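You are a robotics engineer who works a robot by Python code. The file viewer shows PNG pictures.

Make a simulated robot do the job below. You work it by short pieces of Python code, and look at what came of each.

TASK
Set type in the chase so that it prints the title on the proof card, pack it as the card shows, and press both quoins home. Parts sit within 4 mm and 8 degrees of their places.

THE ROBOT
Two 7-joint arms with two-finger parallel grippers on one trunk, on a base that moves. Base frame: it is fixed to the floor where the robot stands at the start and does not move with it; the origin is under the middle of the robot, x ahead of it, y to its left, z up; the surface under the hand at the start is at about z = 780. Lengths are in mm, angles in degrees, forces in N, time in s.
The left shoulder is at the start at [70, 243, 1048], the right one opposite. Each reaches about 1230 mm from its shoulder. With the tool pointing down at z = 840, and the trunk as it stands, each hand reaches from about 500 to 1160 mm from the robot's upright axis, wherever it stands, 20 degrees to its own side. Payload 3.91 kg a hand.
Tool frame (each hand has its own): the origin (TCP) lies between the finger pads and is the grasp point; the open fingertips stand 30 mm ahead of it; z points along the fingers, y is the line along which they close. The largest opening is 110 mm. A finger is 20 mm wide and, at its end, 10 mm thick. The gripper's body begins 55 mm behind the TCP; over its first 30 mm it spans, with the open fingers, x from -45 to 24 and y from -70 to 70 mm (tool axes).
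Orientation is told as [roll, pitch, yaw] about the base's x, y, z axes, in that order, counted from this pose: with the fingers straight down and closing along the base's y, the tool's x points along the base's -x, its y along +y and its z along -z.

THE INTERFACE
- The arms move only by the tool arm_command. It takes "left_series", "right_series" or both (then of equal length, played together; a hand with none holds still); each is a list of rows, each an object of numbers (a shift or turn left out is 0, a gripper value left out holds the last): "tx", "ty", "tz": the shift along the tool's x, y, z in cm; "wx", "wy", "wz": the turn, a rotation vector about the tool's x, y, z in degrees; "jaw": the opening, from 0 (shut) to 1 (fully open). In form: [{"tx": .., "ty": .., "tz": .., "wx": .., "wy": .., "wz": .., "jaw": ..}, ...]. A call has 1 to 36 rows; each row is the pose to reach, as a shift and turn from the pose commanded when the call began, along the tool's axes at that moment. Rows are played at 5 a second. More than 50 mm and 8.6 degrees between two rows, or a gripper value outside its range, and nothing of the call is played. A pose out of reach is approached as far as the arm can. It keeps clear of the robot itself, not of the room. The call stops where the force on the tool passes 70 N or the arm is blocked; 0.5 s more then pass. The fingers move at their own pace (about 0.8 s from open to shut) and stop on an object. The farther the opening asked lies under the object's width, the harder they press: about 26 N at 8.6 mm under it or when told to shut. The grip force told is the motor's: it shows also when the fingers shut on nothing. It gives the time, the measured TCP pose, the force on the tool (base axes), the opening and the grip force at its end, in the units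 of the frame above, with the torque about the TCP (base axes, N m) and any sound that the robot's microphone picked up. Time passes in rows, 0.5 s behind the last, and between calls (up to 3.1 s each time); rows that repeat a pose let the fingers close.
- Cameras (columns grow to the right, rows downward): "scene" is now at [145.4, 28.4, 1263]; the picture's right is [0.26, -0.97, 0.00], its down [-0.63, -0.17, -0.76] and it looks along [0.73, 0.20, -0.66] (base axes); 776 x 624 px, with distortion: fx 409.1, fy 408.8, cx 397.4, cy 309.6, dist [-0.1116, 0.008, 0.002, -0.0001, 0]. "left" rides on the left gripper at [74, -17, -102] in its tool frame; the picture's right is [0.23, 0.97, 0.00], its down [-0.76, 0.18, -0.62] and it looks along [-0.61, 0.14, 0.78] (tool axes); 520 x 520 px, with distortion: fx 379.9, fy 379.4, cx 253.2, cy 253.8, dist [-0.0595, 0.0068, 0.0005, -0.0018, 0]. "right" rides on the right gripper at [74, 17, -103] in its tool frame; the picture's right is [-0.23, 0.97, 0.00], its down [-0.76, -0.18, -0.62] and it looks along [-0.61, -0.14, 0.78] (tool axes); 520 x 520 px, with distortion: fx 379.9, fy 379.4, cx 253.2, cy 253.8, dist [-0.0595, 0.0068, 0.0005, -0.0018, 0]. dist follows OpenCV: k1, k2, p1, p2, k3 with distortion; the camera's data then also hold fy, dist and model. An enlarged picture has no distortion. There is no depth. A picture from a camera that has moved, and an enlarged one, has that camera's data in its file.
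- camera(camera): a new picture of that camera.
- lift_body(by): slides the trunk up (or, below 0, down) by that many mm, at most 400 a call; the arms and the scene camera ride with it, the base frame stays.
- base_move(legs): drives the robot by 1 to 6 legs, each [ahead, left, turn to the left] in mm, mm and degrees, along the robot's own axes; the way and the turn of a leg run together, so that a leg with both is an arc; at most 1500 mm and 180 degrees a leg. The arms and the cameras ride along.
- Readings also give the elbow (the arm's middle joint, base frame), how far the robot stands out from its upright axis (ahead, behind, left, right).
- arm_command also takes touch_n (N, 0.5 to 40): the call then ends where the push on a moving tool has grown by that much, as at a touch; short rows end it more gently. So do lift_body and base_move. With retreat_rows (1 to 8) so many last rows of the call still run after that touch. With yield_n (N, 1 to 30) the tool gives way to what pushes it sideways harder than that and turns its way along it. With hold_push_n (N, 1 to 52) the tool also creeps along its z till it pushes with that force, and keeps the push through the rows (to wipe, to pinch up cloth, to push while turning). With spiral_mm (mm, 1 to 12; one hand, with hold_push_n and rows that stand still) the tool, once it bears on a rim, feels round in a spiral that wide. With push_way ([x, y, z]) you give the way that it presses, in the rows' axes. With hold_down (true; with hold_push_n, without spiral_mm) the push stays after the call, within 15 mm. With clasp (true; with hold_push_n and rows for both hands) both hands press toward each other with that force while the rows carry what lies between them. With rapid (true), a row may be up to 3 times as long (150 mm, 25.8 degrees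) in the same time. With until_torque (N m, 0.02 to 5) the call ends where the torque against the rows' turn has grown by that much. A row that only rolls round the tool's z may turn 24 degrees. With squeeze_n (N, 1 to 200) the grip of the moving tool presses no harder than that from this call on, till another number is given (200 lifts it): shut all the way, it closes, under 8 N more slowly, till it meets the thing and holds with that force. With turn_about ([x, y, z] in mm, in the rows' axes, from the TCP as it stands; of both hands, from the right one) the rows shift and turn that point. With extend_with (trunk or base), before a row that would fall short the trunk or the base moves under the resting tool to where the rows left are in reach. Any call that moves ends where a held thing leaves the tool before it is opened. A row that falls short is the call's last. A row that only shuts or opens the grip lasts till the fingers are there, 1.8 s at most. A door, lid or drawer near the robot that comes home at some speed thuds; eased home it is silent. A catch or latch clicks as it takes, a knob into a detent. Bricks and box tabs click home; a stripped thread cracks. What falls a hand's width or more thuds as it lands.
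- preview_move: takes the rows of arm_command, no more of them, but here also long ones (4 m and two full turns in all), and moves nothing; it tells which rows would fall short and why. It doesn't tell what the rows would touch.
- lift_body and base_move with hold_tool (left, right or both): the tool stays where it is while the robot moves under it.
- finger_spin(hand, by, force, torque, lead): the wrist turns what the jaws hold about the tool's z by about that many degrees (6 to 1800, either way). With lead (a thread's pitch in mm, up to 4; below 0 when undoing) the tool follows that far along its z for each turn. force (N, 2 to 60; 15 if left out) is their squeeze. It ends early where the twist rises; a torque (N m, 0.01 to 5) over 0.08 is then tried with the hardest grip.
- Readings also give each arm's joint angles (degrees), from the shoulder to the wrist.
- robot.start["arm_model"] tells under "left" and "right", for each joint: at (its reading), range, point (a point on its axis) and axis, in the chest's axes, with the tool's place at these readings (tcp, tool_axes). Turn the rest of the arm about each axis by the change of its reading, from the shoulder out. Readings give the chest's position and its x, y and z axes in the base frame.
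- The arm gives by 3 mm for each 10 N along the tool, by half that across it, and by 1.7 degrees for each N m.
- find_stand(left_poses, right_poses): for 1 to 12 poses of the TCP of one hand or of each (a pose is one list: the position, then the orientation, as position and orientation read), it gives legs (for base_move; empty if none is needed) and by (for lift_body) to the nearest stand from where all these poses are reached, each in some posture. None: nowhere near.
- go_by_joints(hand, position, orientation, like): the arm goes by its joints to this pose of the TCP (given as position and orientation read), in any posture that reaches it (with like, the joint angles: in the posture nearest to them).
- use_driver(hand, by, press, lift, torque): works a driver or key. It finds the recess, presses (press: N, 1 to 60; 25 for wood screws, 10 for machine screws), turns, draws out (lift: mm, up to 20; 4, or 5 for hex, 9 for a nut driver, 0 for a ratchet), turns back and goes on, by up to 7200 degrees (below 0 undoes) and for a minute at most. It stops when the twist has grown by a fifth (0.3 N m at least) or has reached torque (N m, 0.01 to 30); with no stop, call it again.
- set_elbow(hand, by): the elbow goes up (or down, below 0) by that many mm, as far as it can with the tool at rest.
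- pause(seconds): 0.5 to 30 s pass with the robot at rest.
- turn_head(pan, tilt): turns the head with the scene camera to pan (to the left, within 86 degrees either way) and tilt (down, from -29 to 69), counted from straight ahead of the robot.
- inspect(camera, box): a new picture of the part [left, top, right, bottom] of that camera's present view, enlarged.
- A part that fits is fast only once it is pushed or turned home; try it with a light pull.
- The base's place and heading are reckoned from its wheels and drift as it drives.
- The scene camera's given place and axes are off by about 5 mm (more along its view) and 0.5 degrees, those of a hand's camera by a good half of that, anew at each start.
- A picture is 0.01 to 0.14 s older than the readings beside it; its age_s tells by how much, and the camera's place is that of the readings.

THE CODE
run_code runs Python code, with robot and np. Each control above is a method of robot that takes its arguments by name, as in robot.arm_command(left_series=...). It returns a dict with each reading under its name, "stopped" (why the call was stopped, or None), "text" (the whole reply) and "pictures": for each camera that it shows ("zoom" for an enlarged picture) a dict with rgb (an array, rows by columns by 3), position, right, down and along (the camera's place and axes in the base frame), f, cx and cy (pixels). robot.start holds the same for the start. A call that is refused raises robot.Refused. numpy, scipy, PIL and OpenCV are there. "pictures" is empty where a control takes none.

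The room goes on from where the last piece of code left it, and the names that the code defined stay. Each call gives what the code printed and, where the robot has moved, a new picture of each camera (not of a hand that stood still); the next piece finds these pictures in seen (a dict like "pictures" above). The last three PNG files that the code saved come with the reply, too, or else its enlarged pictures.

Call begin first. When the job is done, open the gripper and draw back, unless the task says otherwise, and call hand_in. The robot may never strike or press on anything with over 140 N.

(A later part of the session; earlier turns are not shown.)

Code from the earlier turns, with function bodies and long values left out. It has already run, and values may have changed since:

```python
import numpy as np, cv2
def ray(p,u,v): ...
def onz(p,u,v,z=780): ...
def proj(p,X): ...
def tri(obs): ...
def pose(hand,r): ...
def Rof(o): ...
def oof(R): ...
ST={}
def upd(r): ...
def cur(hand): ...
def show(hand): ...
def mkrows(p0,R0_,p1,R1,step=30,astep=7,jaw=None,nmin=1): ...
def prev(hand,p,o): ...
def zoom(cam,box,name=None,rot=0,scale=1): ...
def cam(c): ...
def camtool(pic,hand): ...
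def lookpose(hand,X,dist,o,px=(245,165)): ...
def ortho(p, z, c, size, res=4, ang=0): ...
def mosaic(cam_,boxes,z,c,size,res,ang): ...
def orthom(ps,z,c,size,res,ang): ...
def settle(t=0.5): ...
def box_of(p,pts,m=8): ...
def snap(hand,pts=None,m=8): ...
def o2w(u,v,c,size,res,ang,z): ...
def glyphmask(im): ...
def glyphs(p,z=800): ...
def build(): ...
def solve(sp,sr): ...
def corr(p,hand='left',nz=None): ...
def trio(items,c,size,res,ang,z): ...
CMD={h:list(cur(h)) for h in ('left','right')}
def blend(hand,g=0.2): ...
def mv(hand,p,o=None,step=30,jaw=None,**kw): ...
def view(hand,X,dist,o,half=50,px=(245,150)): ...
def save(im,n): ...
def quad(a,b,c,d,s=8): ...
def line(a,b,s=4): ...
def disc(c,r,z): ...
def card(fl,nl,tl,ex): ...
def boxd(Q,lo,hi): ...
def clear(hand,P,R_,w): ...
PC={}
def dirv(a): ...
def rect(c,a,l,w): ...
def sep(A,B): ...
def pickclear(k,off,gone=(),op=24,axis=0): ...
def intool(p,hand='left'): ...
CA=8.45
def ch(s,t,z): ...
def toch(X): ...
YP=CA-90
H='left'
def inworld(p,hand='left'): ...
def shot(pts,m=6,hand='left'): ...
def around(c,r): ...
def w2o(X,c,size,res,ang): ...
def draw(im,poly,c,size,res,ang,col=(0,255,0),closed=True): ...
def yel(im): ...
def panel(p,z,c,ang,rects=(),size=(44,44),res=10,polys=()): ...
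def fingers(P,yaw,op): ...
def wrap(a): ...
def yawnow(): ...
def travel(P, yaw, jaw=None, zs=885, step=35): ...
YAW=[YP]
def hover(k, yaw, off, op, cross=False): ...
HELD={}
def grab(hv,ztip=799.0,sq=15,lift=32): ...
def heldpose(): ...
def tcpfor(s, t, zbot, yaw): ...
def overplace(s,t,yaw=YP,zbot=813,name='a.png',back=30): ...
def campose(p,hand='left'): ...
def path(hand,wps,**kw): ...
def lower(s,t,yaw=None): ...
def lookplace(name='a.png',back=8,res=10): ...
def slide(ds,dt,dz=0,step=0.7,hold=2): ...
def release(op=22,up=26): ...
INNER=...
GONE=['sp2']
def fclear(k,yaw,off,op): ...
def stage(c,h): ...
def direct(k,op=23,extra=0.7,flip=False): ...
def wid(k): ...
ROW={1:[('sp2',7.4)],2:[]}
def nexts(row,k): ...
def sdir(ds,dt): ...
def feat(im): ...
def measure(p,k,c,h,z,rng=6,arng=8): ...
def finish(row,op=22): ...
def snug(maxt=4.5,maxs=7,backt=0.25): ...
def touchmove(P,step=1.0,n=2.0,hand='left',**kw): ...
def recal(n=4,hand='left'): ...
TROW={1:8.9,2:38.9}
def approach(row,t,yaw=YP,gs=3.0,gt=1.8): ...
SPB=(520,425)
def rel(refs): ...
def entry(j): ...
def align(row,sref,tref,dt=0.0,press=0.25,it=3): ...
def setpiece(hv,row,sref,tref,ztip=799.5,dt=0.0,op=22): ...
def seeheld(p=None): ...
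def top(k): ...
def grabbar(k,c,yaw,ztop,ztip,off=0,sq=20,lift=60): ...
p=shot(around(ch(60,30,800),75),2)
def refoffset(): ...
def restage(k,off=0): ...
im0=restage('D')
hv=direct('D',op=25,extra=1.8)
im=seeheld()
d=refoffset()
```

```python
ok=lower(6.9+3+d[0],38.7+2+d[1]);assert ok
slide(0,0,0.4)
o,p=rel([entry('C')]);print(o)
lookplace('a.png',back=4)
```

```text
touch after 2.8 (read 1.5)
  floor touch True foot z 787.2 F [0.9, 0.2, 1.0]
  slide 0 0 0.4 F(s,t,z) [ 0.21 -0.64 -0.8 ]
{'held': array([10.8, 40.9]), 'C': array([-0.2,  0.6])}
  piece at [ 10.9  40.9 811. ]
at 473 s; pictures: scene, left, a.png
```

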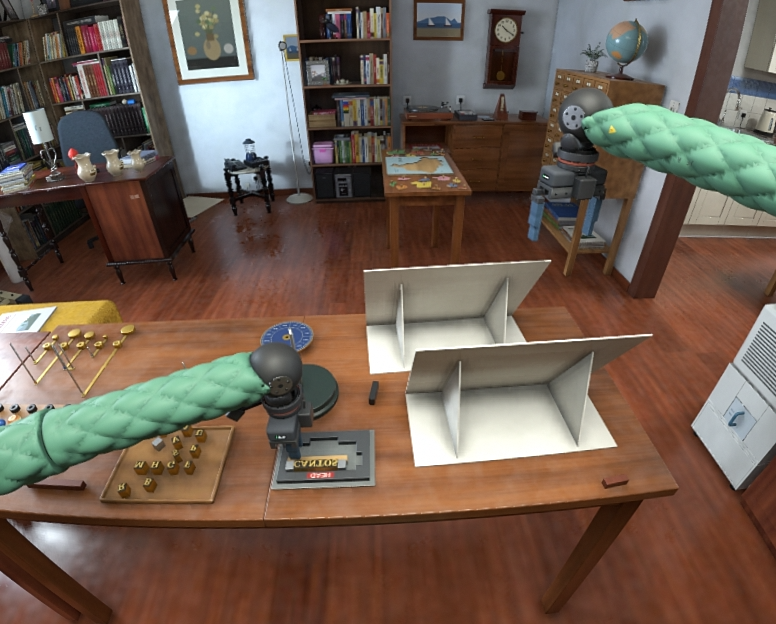

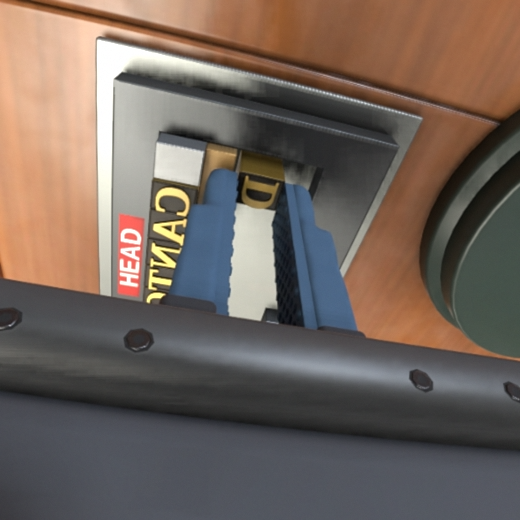

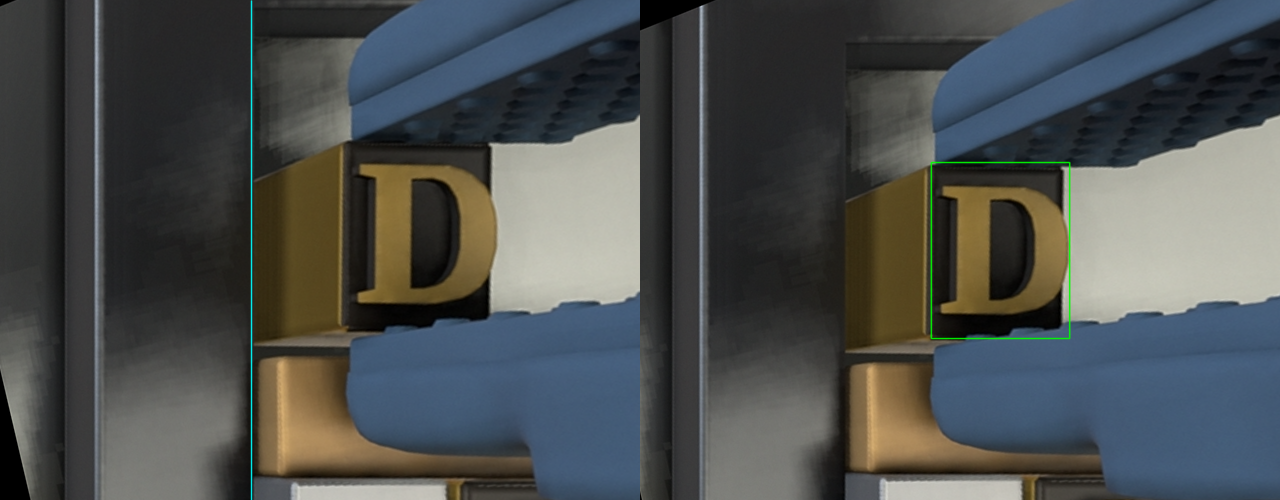

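```python
align(2,'C','C',dt=1.2,press=0.1)
lookplace('a.png',back=4)
slide(0.15,0,-0.4,hold=0)
i0=finish(2,20.5);save(i0,'b.png')
```

```text
align es -4.15 et -0.40 F 0.2 -0.6 -0.8
  align es -0.70 et -0.00 F 1.8 0.7 -0.3
  align es -0.80 et -0.00 F 2.3 0.9 0.8
  piece at [  5.85  40.5  811.  ]
  slide 0.15 0 -0.4 F(s,t,z) [2.07 1.01 0.  ]
  open w 20.2 F [0.1, -0.2, -0.2]
at 479 s; pictures: scene, left, a.png, b.png
```

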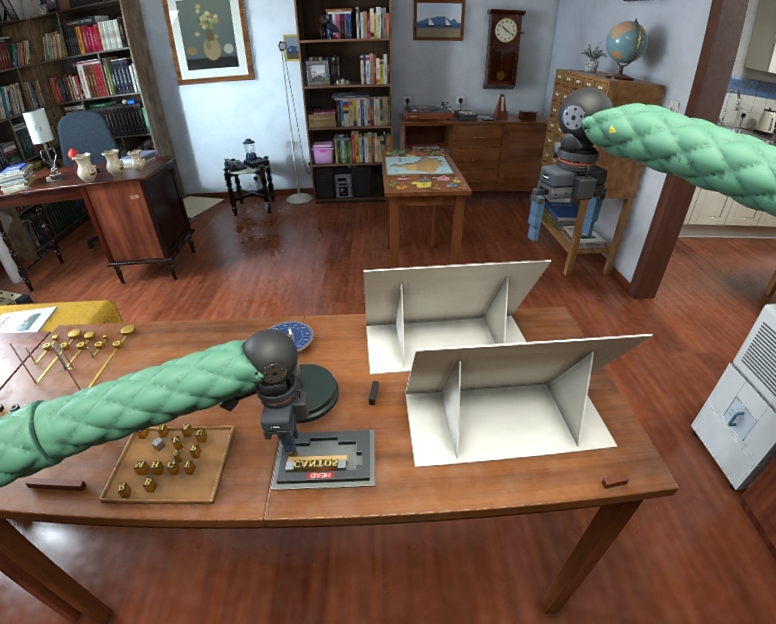

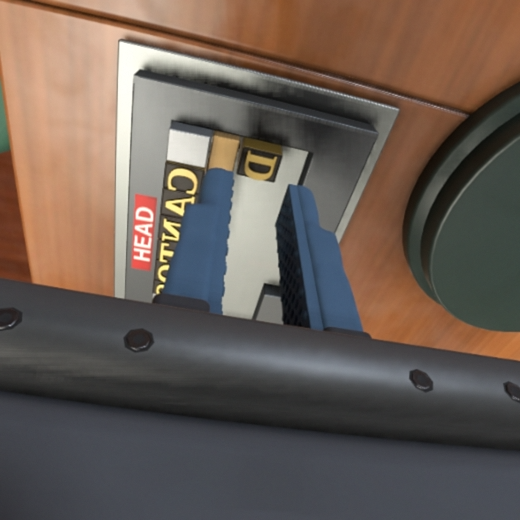

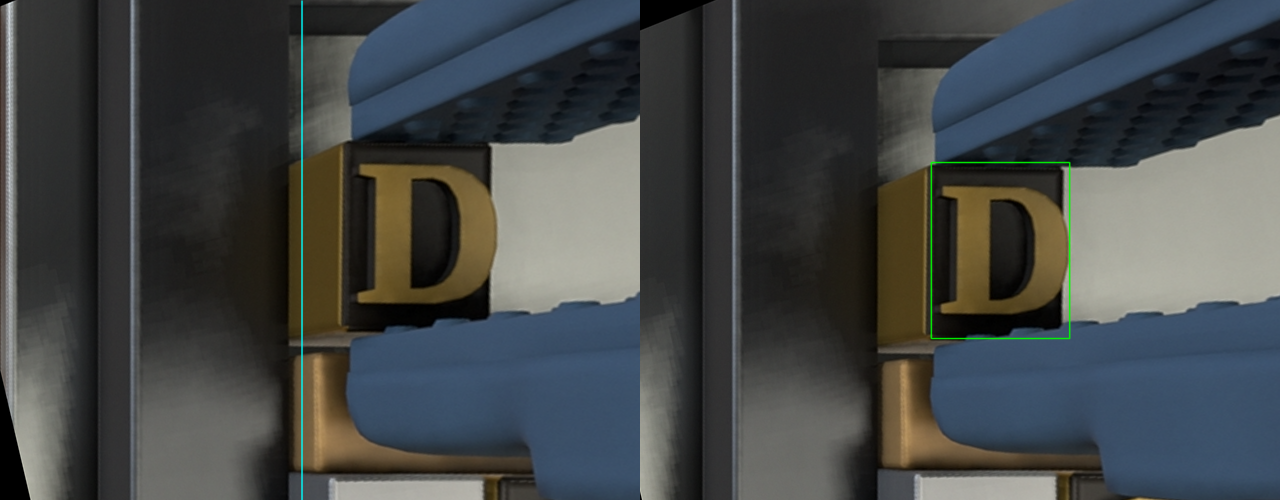

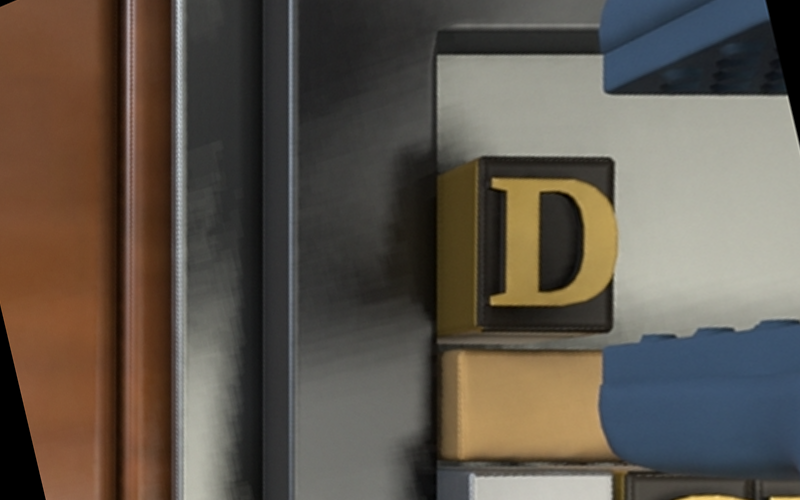

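```python
WID=dict(sp=15,C=13,A=15,N=15,T=14,O=15,S=11,D=14,E=13,R=15)
def nexts(row,k):
    if not ROW[row]: return wid(k)/2
    j,s=ROW[row][-1];return s+wid(j)/2+wid(k)/2-0.03
old={r:[k for k,s in ROW[r]] for r in ROW};ROW={1:[],2:[]}
for r in old:
    for k in old[r]: ROW[r].append((k,nexts(r,k)))
TROW={1:9.0,2:39.0};print(ROW)
def approach(row,t,yaw=YP,gs=3.0,gt=1.0):
    k=HELD['k'];s=nexts(row,k)
    travel(tcpfor(s+gs,t+gt,815,yaw),yaw)
    im=seeheld();d=refoffset()
    ok=lower(s+gs+d[0],t+gt+d[1],yaw)
    return s,ok
HELD.clear()
im0=restage('A3',off=3)
hv=direct('A3',op=25,extra=1.8);save(np.hstack([im0,hv['im']]),'a.png')
i0=setpiece(hv,2,'D','C',ztip=801.8,dt=1.0,op=20.5);save(i0,'b.png')
```

```text
{1: [('sp2', 7.5), ('C', 21.47), ('A2', 35.44), ('N', 50.41), ('T', 64.88), ('O', 79.35), ('S2', 92.32), ('sp3', 105.28999999999999)], 2: [('D', 7.0)]}
A3 cross yaw -139 (5.7, 'A1')
A3 seen shift [1.34 1.81] dh 0.0 score 0.98
  gripped w 14.3 ff 12.8 F [-0.8, 0.6, 0.8]
    touch after 4.4 (read 3.1)
  staged A3 True [520.02 425.02 809.04] 14.3
  open w 20.4 F [1.0, -0.5, 0.3]
A3 yaw -81.5 off 4.5 clear (15.7, 'F')
A3 seen shift [0.42 0.57] dh -2.5 score 0.98
  gripped w 17.4 ff 15.3 F [0.1, -0.5, -0.7]
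  held A3 in tool [ 5.24  0.3  22.4 ] dh -1.0 score 0.98 w 17.4
  ref C [0.6 0.5] 3.0 0.99
  ref A2 [0.9 0.6] 0.0 0.99
    touch after 4.4 (read 2.1)
  floor touch True foot z 785.6 F [-0.3, -0.4, 0.3]
  slide 0 0 0.4 F(s,t,z) [ 0.4  -0.06 -0.9 ]
  align es -2.35 et -1.35 F 0.4 -0.1 -0.9
  align es -0.40 et -0.20 F -0.2 -0.4 -0.7
  align es -0.40 et -0.30 F -0.6 0.9 -0.7
  slide 0.15 0 -0.4 F(s,t,z) [-0.24  0.44  0.2 ]
  open w 20.6 F [-0.3, 0.1, -0.6]
at 525 s; pictures: scene, left, a.png, b.png
```

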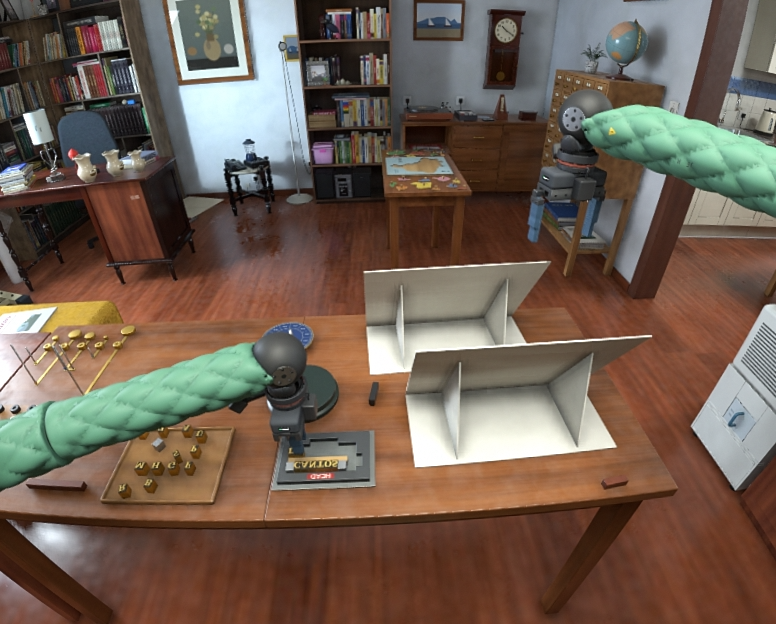

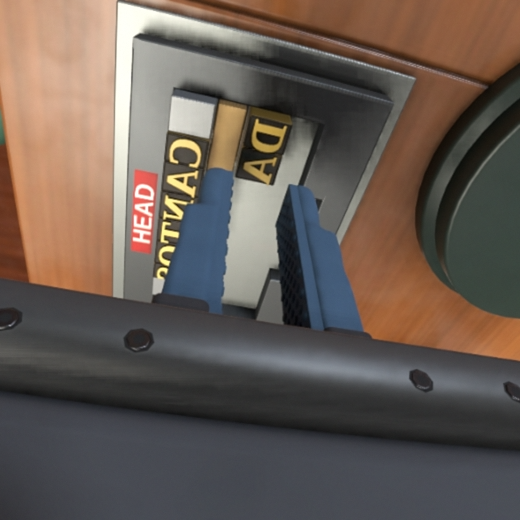

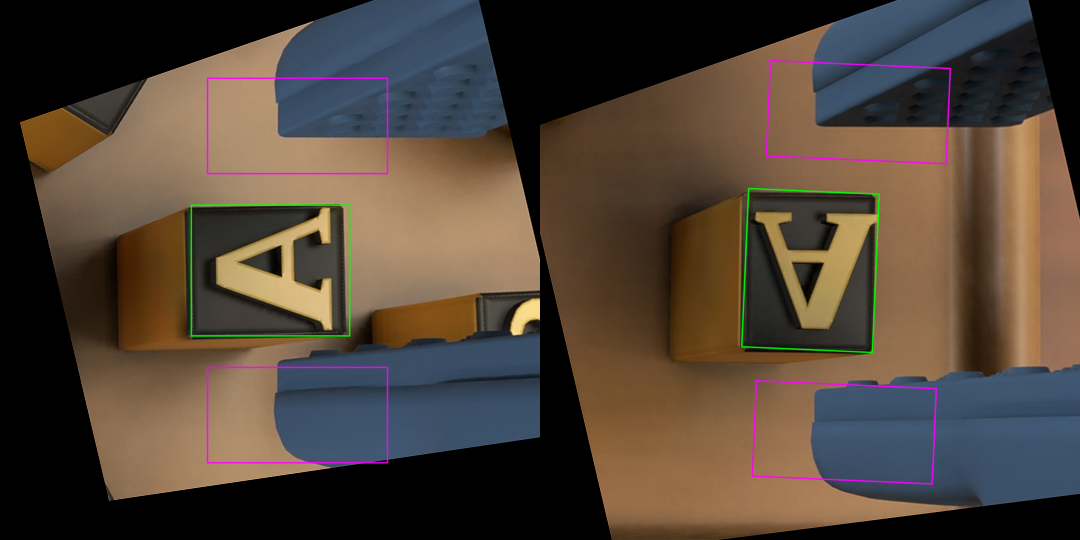

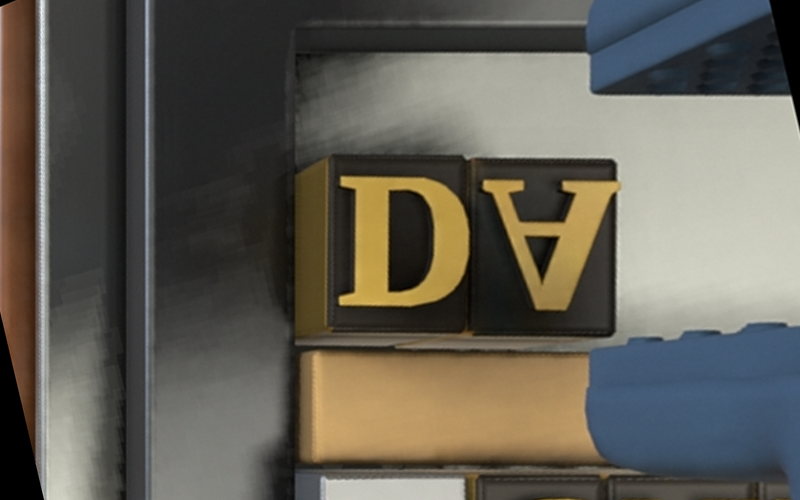

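```python
HELD.clear()
im0=restage('sp1',off=2)
hv=direct('sp1',op=25,extra=1.8);save(np.hstack([im0,hv['im']]),'a.png');assert hv['sc']>0.85
grab(hv,ztip=800.7);GONE.append('sp1');HELD.update(oy=0.2);assert 16<ST[H+'_grip_width']<18.5
s,ok=approach(2,40.0);assert ok
slide(0,0,0.4)
o,p=rel([entry('A3'),entry('A2')]);print(o,s)
lookplace('b.png',back=14)
```

```text
sp1 cross yaw 160 (9.1, 'E')
sp1 seen shift [2.18 1.  ] dh 0.5 score 0.94
  gripped w 14.2 ff 14.9 F [0.0, 0.2, 0.2]
  (tracker reset [ 32.9  64.  -12.1] [  0.1   0.2 -75.6] )
  !! ['left hand out of reach, approached as far as the arm can: row 2 (row 2: joint 6, 7 at its end (1 is at the shoulder); short by 11.0 mm and 0.0 degrees)']
    touch after 5.9 (read 5.3)
  staged sp1 True [520.06 425.02 804.08] 14.2
  open w 20.4 F [0.3, -0.4, 0.1]
sp1 yaw -81.5 off 4.4 clear (15.5, 'F')
sp1 seen shift [2.79 1.63] dh 0.0 score 0.93
  gripped w 17.1 ff 15.1 F [-0.5, 0.4, 0.0]
  ref C [0.  0.1] 2.0 0.99
  ref A2 [0.3 0.2] 0.0 0.99
    touch after 3.6 (read 2.2)
  floor touch True foot z 786.4 F [0.2, -0.6, 0.1]
  slide 0 0 0.4 F(s,t,z) [0.01 0.1  0.6 ]
{'held': array([39.59, 41.15]), 'A3': array([0.2, 1.1]), 'A2': array([ 0.3, -0.3])} 36.44
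  piece at [ 39.59  41.15 806.82]
at 570 s; pictures: scene, left, a.png, b.png
```

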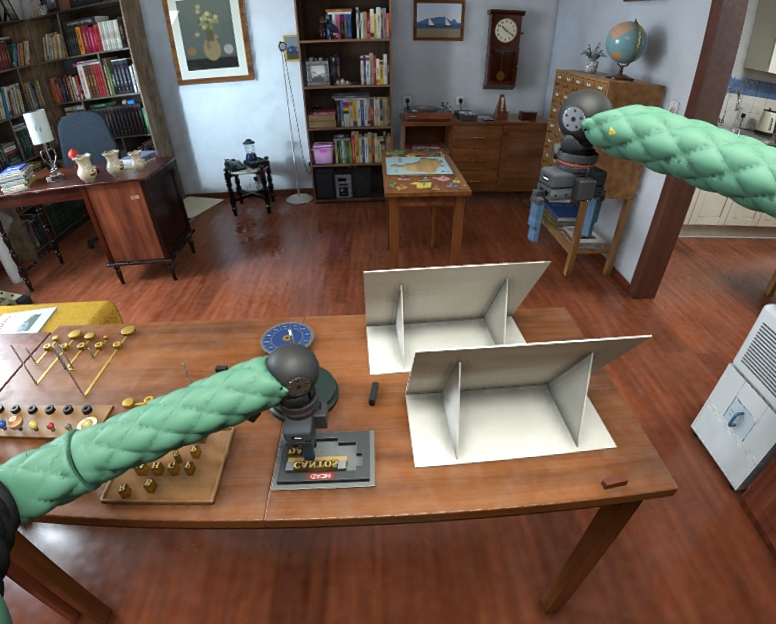

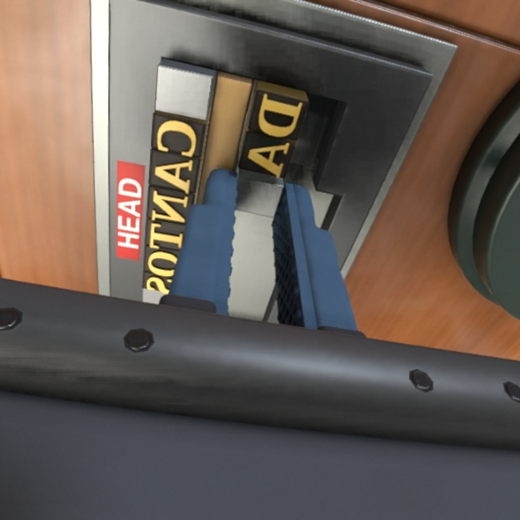

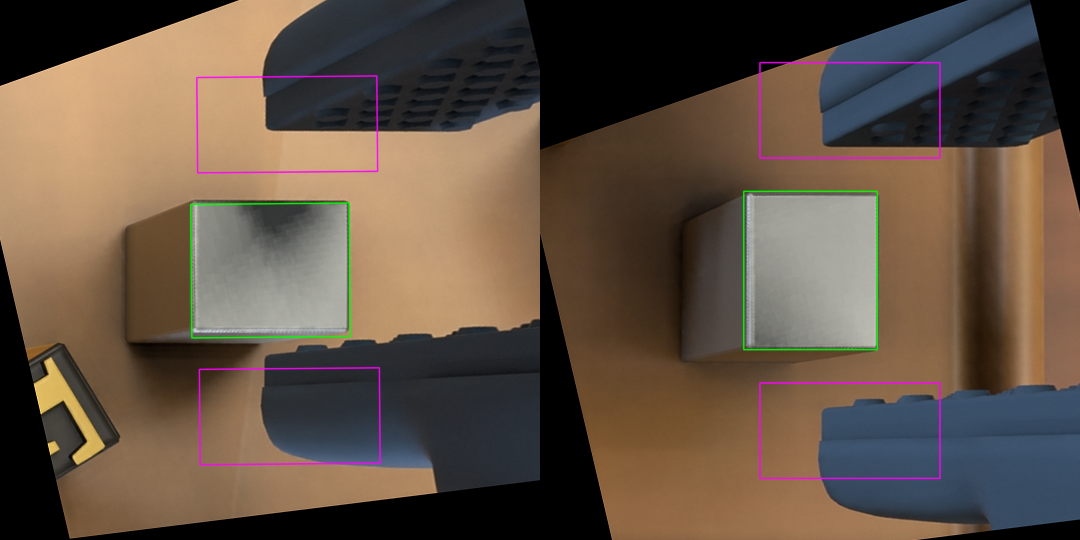

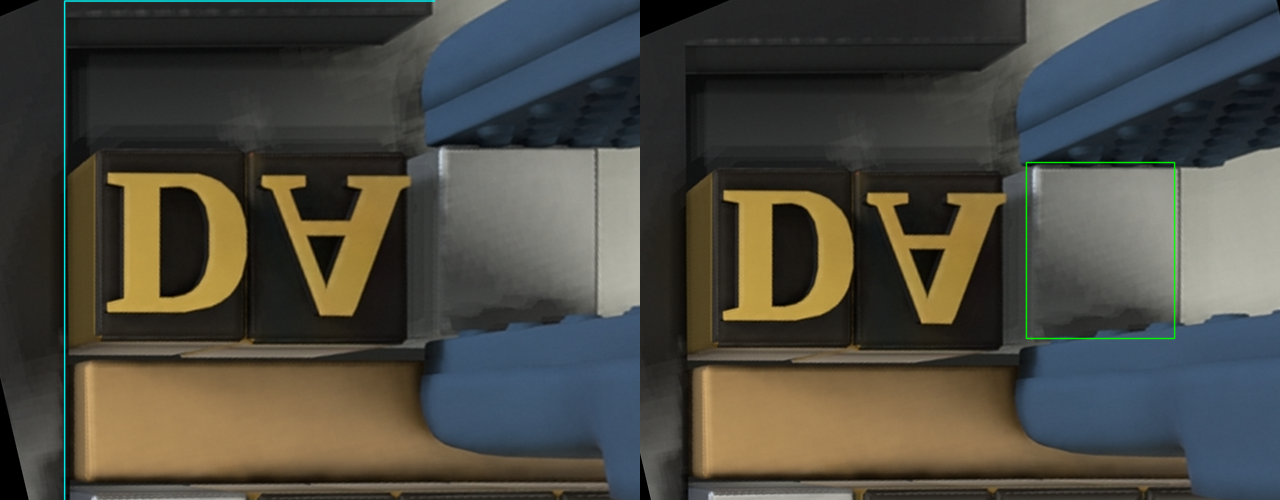

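```python
slide(0,-0.7);slide(-3.8,0)
o,p=rel([entry('A3'),entry('D')]);print(o)
lookplace('a.png',back=14)
slide(0.1,0,-0.4,hold=0)
i0=finish(2,20.5);save(i0,'b.png');HELD.clear()
k='S1';h=PC[k]['h']
for off in (-2,-3,-4,-5): print(off,fclear(k,h-180,off,17))
hv=hover(k,h-180,-3.5,17);save(hv['im'],'c.png');show(H)
```

```text
slide 0 -0.7 0 F(s,t,z) [-0.01 -0.1   2.4 ]
  slide -3.8 0 0 F(s,t,z) [0.52 0.12 1.6 ]
{'held': array([35.79, 40.45]), 'A3': array([-0.4,  1.6]), 'D': array([-0.2,  1.9])}
  piece at [ 35.79  40.45 806.82]
  slide 0.1 0 -0.4 F(s,t,z) [-0.28  0.14  0.6 ]
  open w 20.2 F [-0.2, 0.9, 2.7]
-2 (4.1, 'G')
-3 (5.1, 'G')
-4 (6.1, 'G')
-5 (7.1, 'G')
S1 seen shift [1.1  0.87] dh 0.0 score 0.98
left p [569.3, 495.0, 849.8] o [0.1, -0.1, -137.2] F [0.0, -0.6, 0.6] w 17.3 ff 0.0 j [32.0, 79.5, -51.1, 119.4, 72.4, -78.1, -98.9] elb [161.3, 768.4, 1158.3] stop None
at 580 s; pictures: scene, left, a.png, b.png, c.png
```

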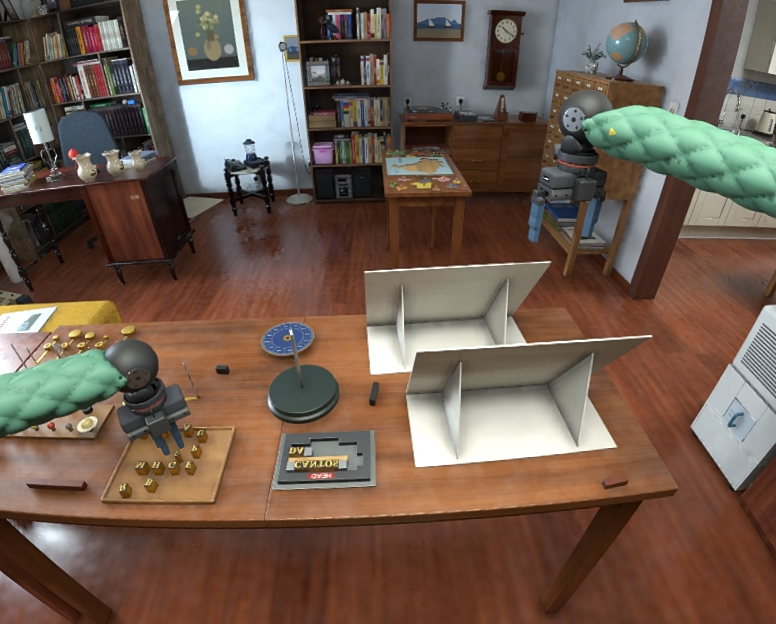

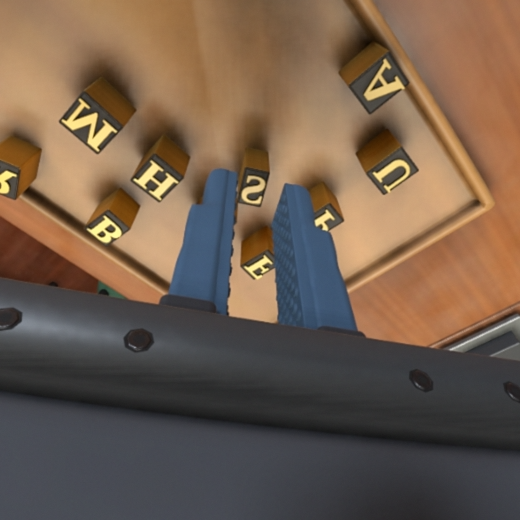

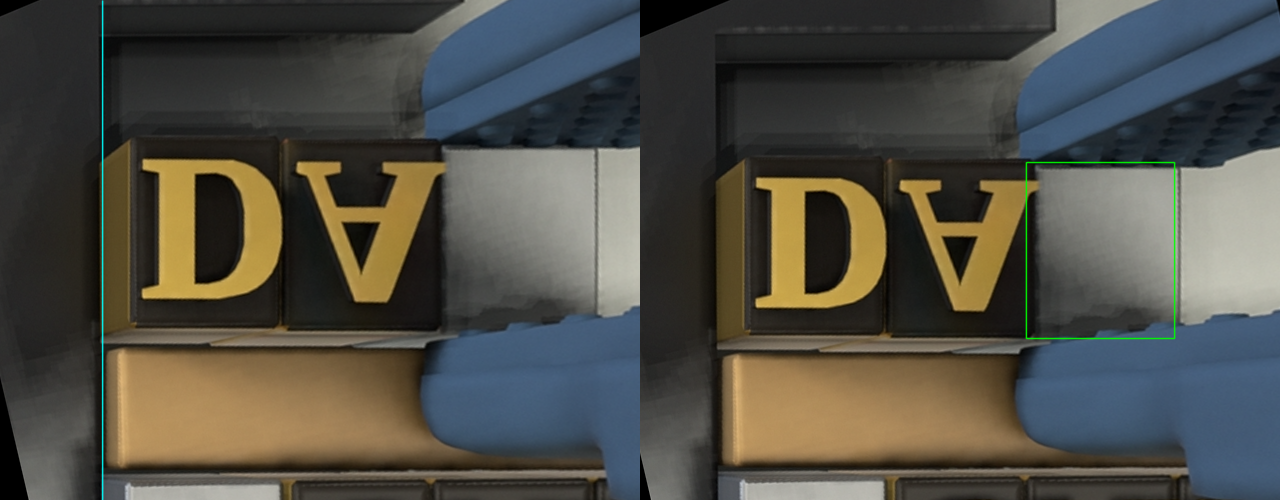

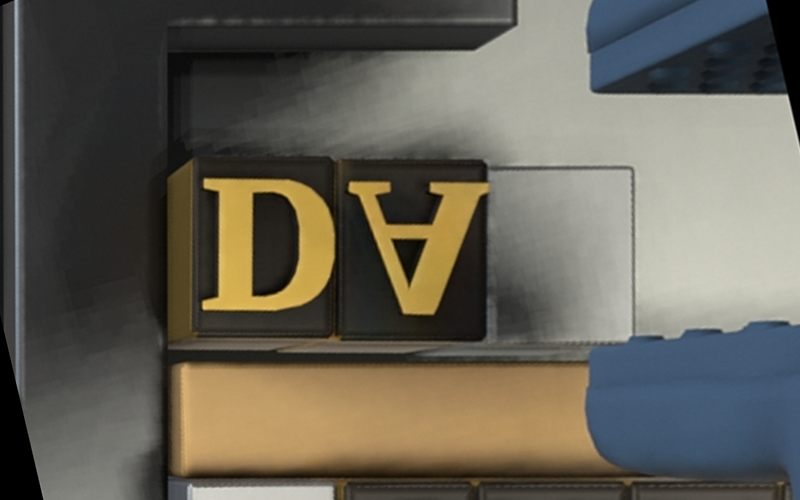

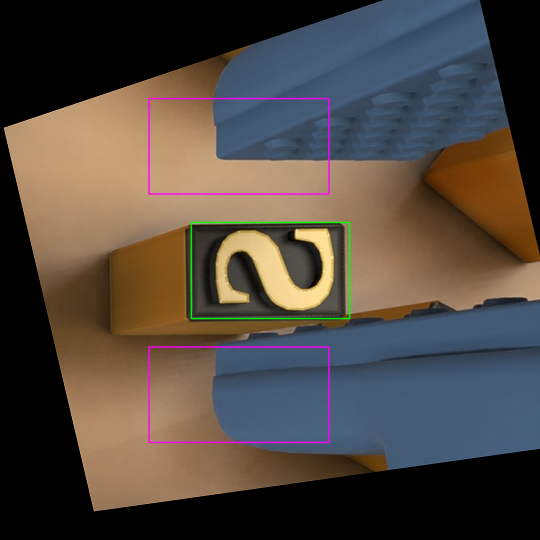

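```python
grab(hv);assert abs(ST[H+'_grip_width']-10.4)<1
stage(SPB,188.5)
hv=direct('S1',op=25,extra=1.5);im0=hv['im']
i0=setpiece(hv,2,'A3','A2',ztip=801.8,dt=0.7,op=20.5);save(i0,'a.png');HELD.clear()
hv=direct('E',op=25,extra=1.6);save(np.hstack([im0,hv['im']]),'b.png')
```

```text
gripped w 10.2 ff 14.3 F [0.2, 0.2, 0.5]
    touch after 4.4 (read 3.7)
  staged S1 True [519.98 425.02 809.04] 10.2
  open w 16.1 F [-0.5, 0.0, 0.1]
S1 yaw -81.5 off 6.2 clear (17.3, 'F')
S1 seen shift [-0.63 -0.5 ] dh -1.5 score 0.97
  gripped w 17.2 ff 15.2 F [0.6, 1.0, 2.0]
  held S1 in tool [ 6.86  0.1  22.4 ] dh -1.0 score 0.98 w 17.2
  ref A2 [ 0.4 -0.3] -0.5 0.99
  ref N [ 0.4 -0.2] -0.5 0.99
    touch after 3.6 (read 2.3)
  floor touch True foot z 786.4 F [-0.4, 0.4, -0.1]
  slide 0 0 0.4 F(s,t,z) [-0.49  0.07  0.1 ]
  align es -3.10 et -0.45 F -0.5 0.1 0.1
  align es 0.10 et 0.30 F 0.8 -0.0 -0.1
  align es 0.00 et -0.70 F -0.5 -0.0 -0.6
  slide 0.15 0 -0.4 F(s,t,z) [ 0.26  0.37 -0.7 ]
  open w 20.8 F [-0.7, -1.1, -0.7]
E yaw 100.4 off 5.2 clear (22.6, 'R1')
E seen shift [ 1.57 -0.22] dh 0.0 score 0.99
at 627 s; pictures: scene, left, a.png, b.png
```

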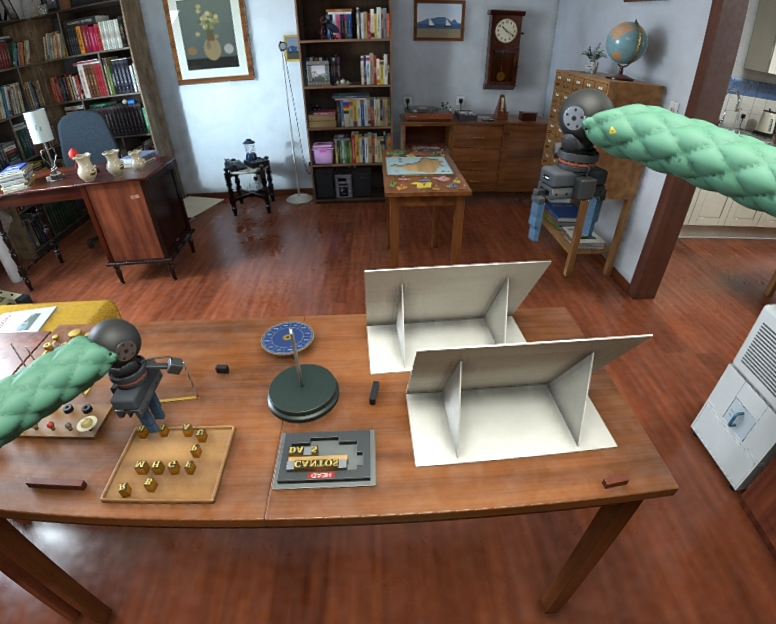

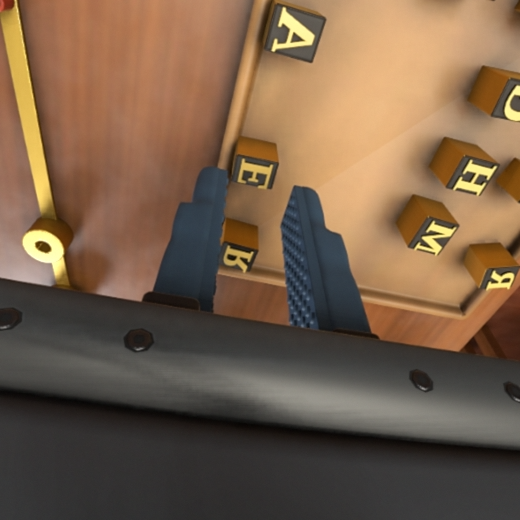

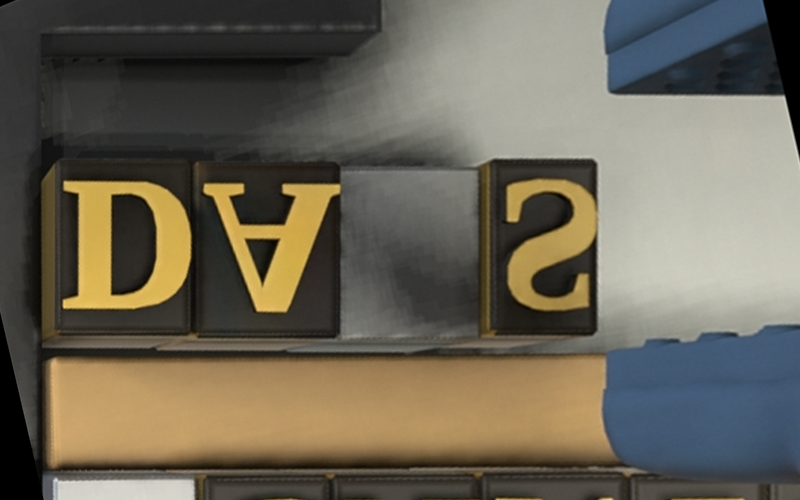

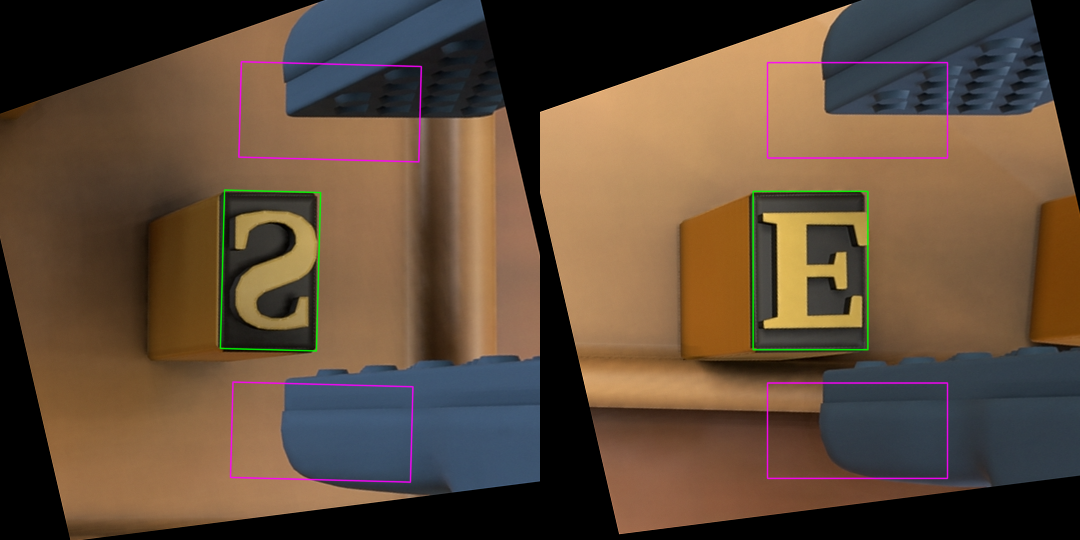

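```python
i0=setpiece(hv,2,'S1','N',ztip=801.8,dt=0.7,op=20.5);HELD.clear()
hv=direct('R1',op=25,extra=1.6);im0=hv['im']
i1=setpiece(hv,2,'E','T',ztip=801.8,dt=0.7,op=20.5);HELD.clear()
save(np.vstack([i0,i1]),'a.png')
hv=direct('R2',op=25,extra=1.6);save(np.hstack([im0,hv['im']]),'b.png')
```

```text
gripped w 17.5 ff 16.1 F [-0.2, 0.9, -0.6]
  held E in tool [ 5.12  0.1  22.4 ] dh -1.5 score 0.98 w 17.5
  ref N [0.6 0.2] -0.5 0.99
  ref A2 [0.5 0. ] -0.5 0.99
    touch after 3.6 (read 3.3)
  floor touch True foot z 786.4 F [0.0, 0.6, 1.2]
  slide 0 0 0.4 F(s,t,z) [ 0.54  0.22 -0.8 ]
  align es -3.55 et -0.50 F 0.5 0.2 -0.8
  align es -0.10 et -0.50 F 1.7 0.3 1.0
  align es -0.10 et -0.40 F 1.8 -0.4 1.7
  slide 0.15 0 -0.4 F(s,t,z) [ 2.49 -0.27  1.5 ]
  open w 20.3 F [0.1, 0.4, 0.0]
R1 yaw 95.5 off 4.3 clear (55.0, 'M')
R1 seen shift [0.99 0.19] dh 0.0 score 0.99
  gripped w 17.3 ff 14.8 F [0.0, 0.1, -0.5]
  held R1 in tool [ 4.8  0.2 22.4] dh 0.0 score 0.98 w 17.3
  ref T [0.4 0.9] 2.0 0.99
  ref N [0.5 1.1] -0.5 0.99
    touch after 3.6 (read 3.7)
  floor touch True foot z 786.4 F [0.6, 0.0, 0.4]
  slide 0 0 0.4 F(s,t,z) [-0.48 -0.53 -1.1 ]
  align es -3.35 et -0.80 F -0.5 -0.5 -1.1
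  align es -0.20 et -0.00 F -0.5 0.1 -0.7
  slide 0.15 0 -0.4 F(s,t,z) [-0.2   0.03 -0.3 ]
  open w 20.1 F [0.1, 0.3, -0.5]
R2 yaw -62.5 off 4.4 clear (13.8, 'M')
R2 seen shift [0.69 1.71] dh 0.0 score 0.95
at 683 s; pictures: scene, left, a.png, b.png
```

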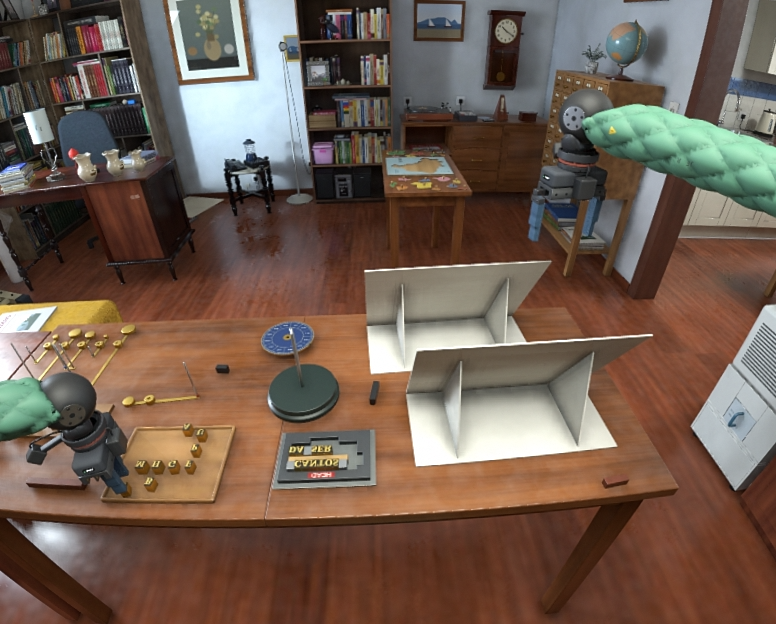

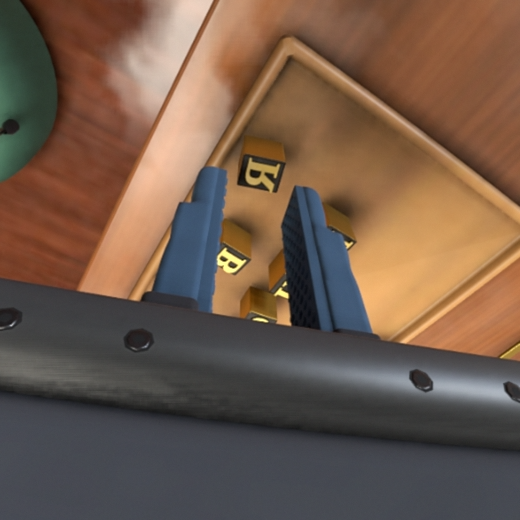

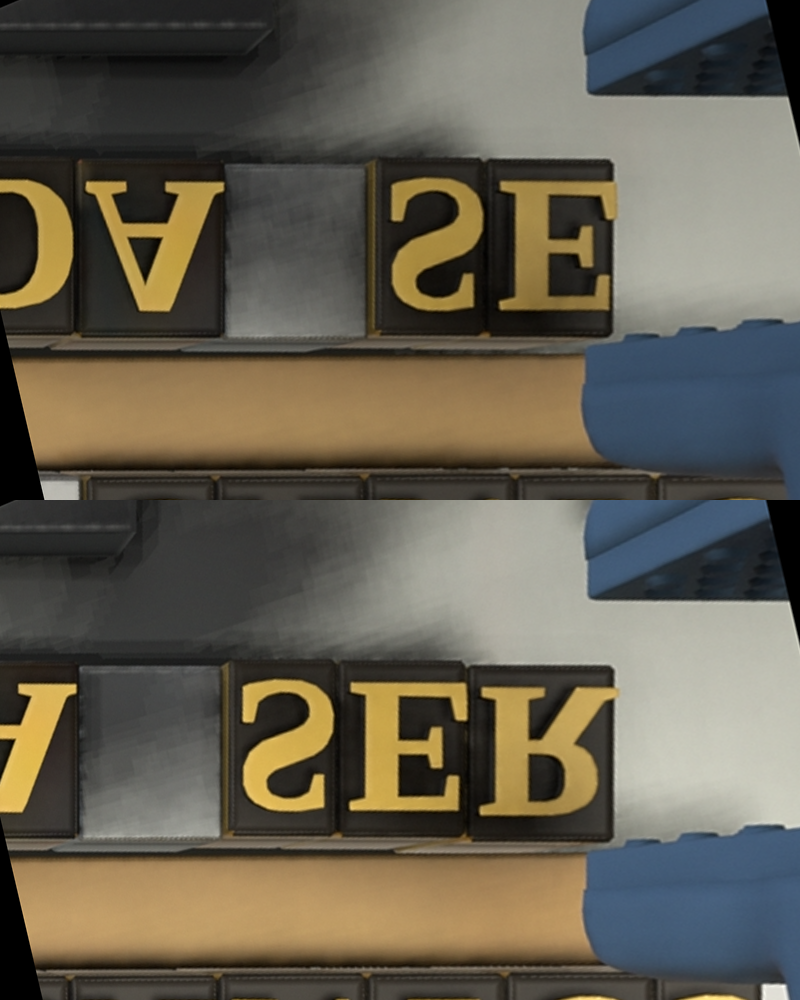

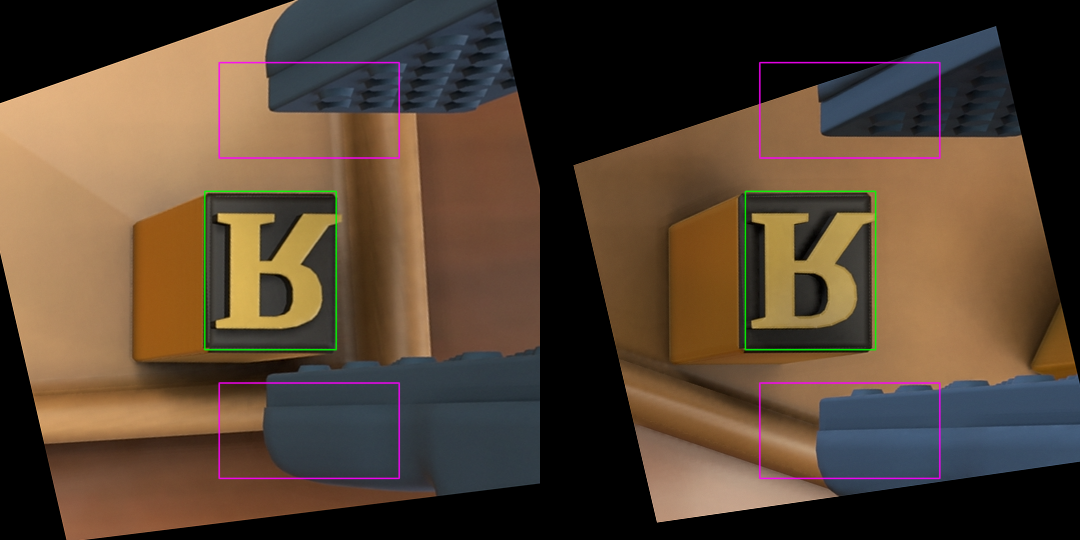

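```python
i0=setpiece(hv,2,'R1','O',ztip=801.8,dt=0.7,op=20.5);HELD.clear()
hv=direct('A1',op=25,extra=1.6);im0=hv['im']
i1=setpiece(hv,2,'R2','O',ztip=801.8,dt=0.7,op=20.5);HELD.clear()
save(np.vstack([i0,i1]),'a.png')
def overview(name,z=801,o=[0,20,CA],dist=200,jaw=80):
    P=lookpose(H,ch(70,36,800),dist,o,px=(250,135))
    path(H,[([*CMD[H][0][:2],max(CMD[H][0][2],885)],None,15),(P,o,25,jaw)],quiet=True);settle();blend(H,0.25);YAW[0]=o[2]
    ps=[shot(around(ch(s,36,800),52),2) for s in(30,105)]
    im=orthom(ps,z,ch(70,36,0),[170,105],8,CA);save(im,name);return ps
OV=overview('b.png');show(H)
```

```text
gripped w 17.4 ff 14.6 F [0.7, -0.6, -0.6]
  held R2 in tool [ 5.07 -0.2  22.4 ] dh -1.0 score 0.97 w 17.4
  ref O [1.2 1.4] -0.5 0.99
  ref T [0.9 1.3] 1.5 0.99
    touch after 1.2 (read 0.9)
  floor touch True foot z 788.8 F [0.2, 0.0, 1.2]
  slide 0 0 0.4 F(s,t,z) [ 0.11  0.08 -0.8 ]
  align es -5.15 et -0.45 F 0.1 0.1 -0.8
  align es -0.40 et -0.50 F 1.1 -0.3 -0.7
  align es -0.40 et -0.50 F 0.9 0.2 -0.5
  slide 0.15 0 -0.4 F(s,t,z) [ 2.74 -0.61  0.7 ]
  open w 20.4 F [0.0, -0.3, -0.6]
A1 yaw -80.7 off 4.2 clear (12.6, 'U')
A1 seen shift [0.83 1.76] dh 0.0 score 0.98
  gripped w 17.2 ff 15.4 F [0.2, 0.1, -0.6]
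  held A1 in tool [ 4.52  0.1  22.4 ] dh 0.0 score 0.98 w 17.2
  ref S2 [0.9 0.5] -0.5 0.99
  ref O [0.9 0.4] -0.5 0.99
    touch after 3.6 (read 3.3)
  floor touch True foot z 786.4 F [-0.7, 0.3, 0.5]
  slide 0 0 0.4 F(s,t,z) [-0.62 -0.11 -0.5 ]
  align es -3.90 et -0.95 F -0.6 -0.1 -0.5
  align es 0.10 et 0.20 F 1.0 0.5 -0.8
  slide 0.15 0 -0.4 F(s,t,z) [ 0.48 -0.17 -0.5 ]
  open w 20.3 F [0.5, -0.1, -0.3]
left p [640.0, 209.7, 878.4] o [0.3, 19.8, 8.2] F [-0.6, 1.1, 0.5] w 79.8 ff 0.1 j [56.7, 48.3, -68.5, 111.3, 86.3, -101.2, 68.7] elb [399.6, 620.9, 1048.0] stop None
at 729 s; pictures: scene, left, a.png, b.png
```

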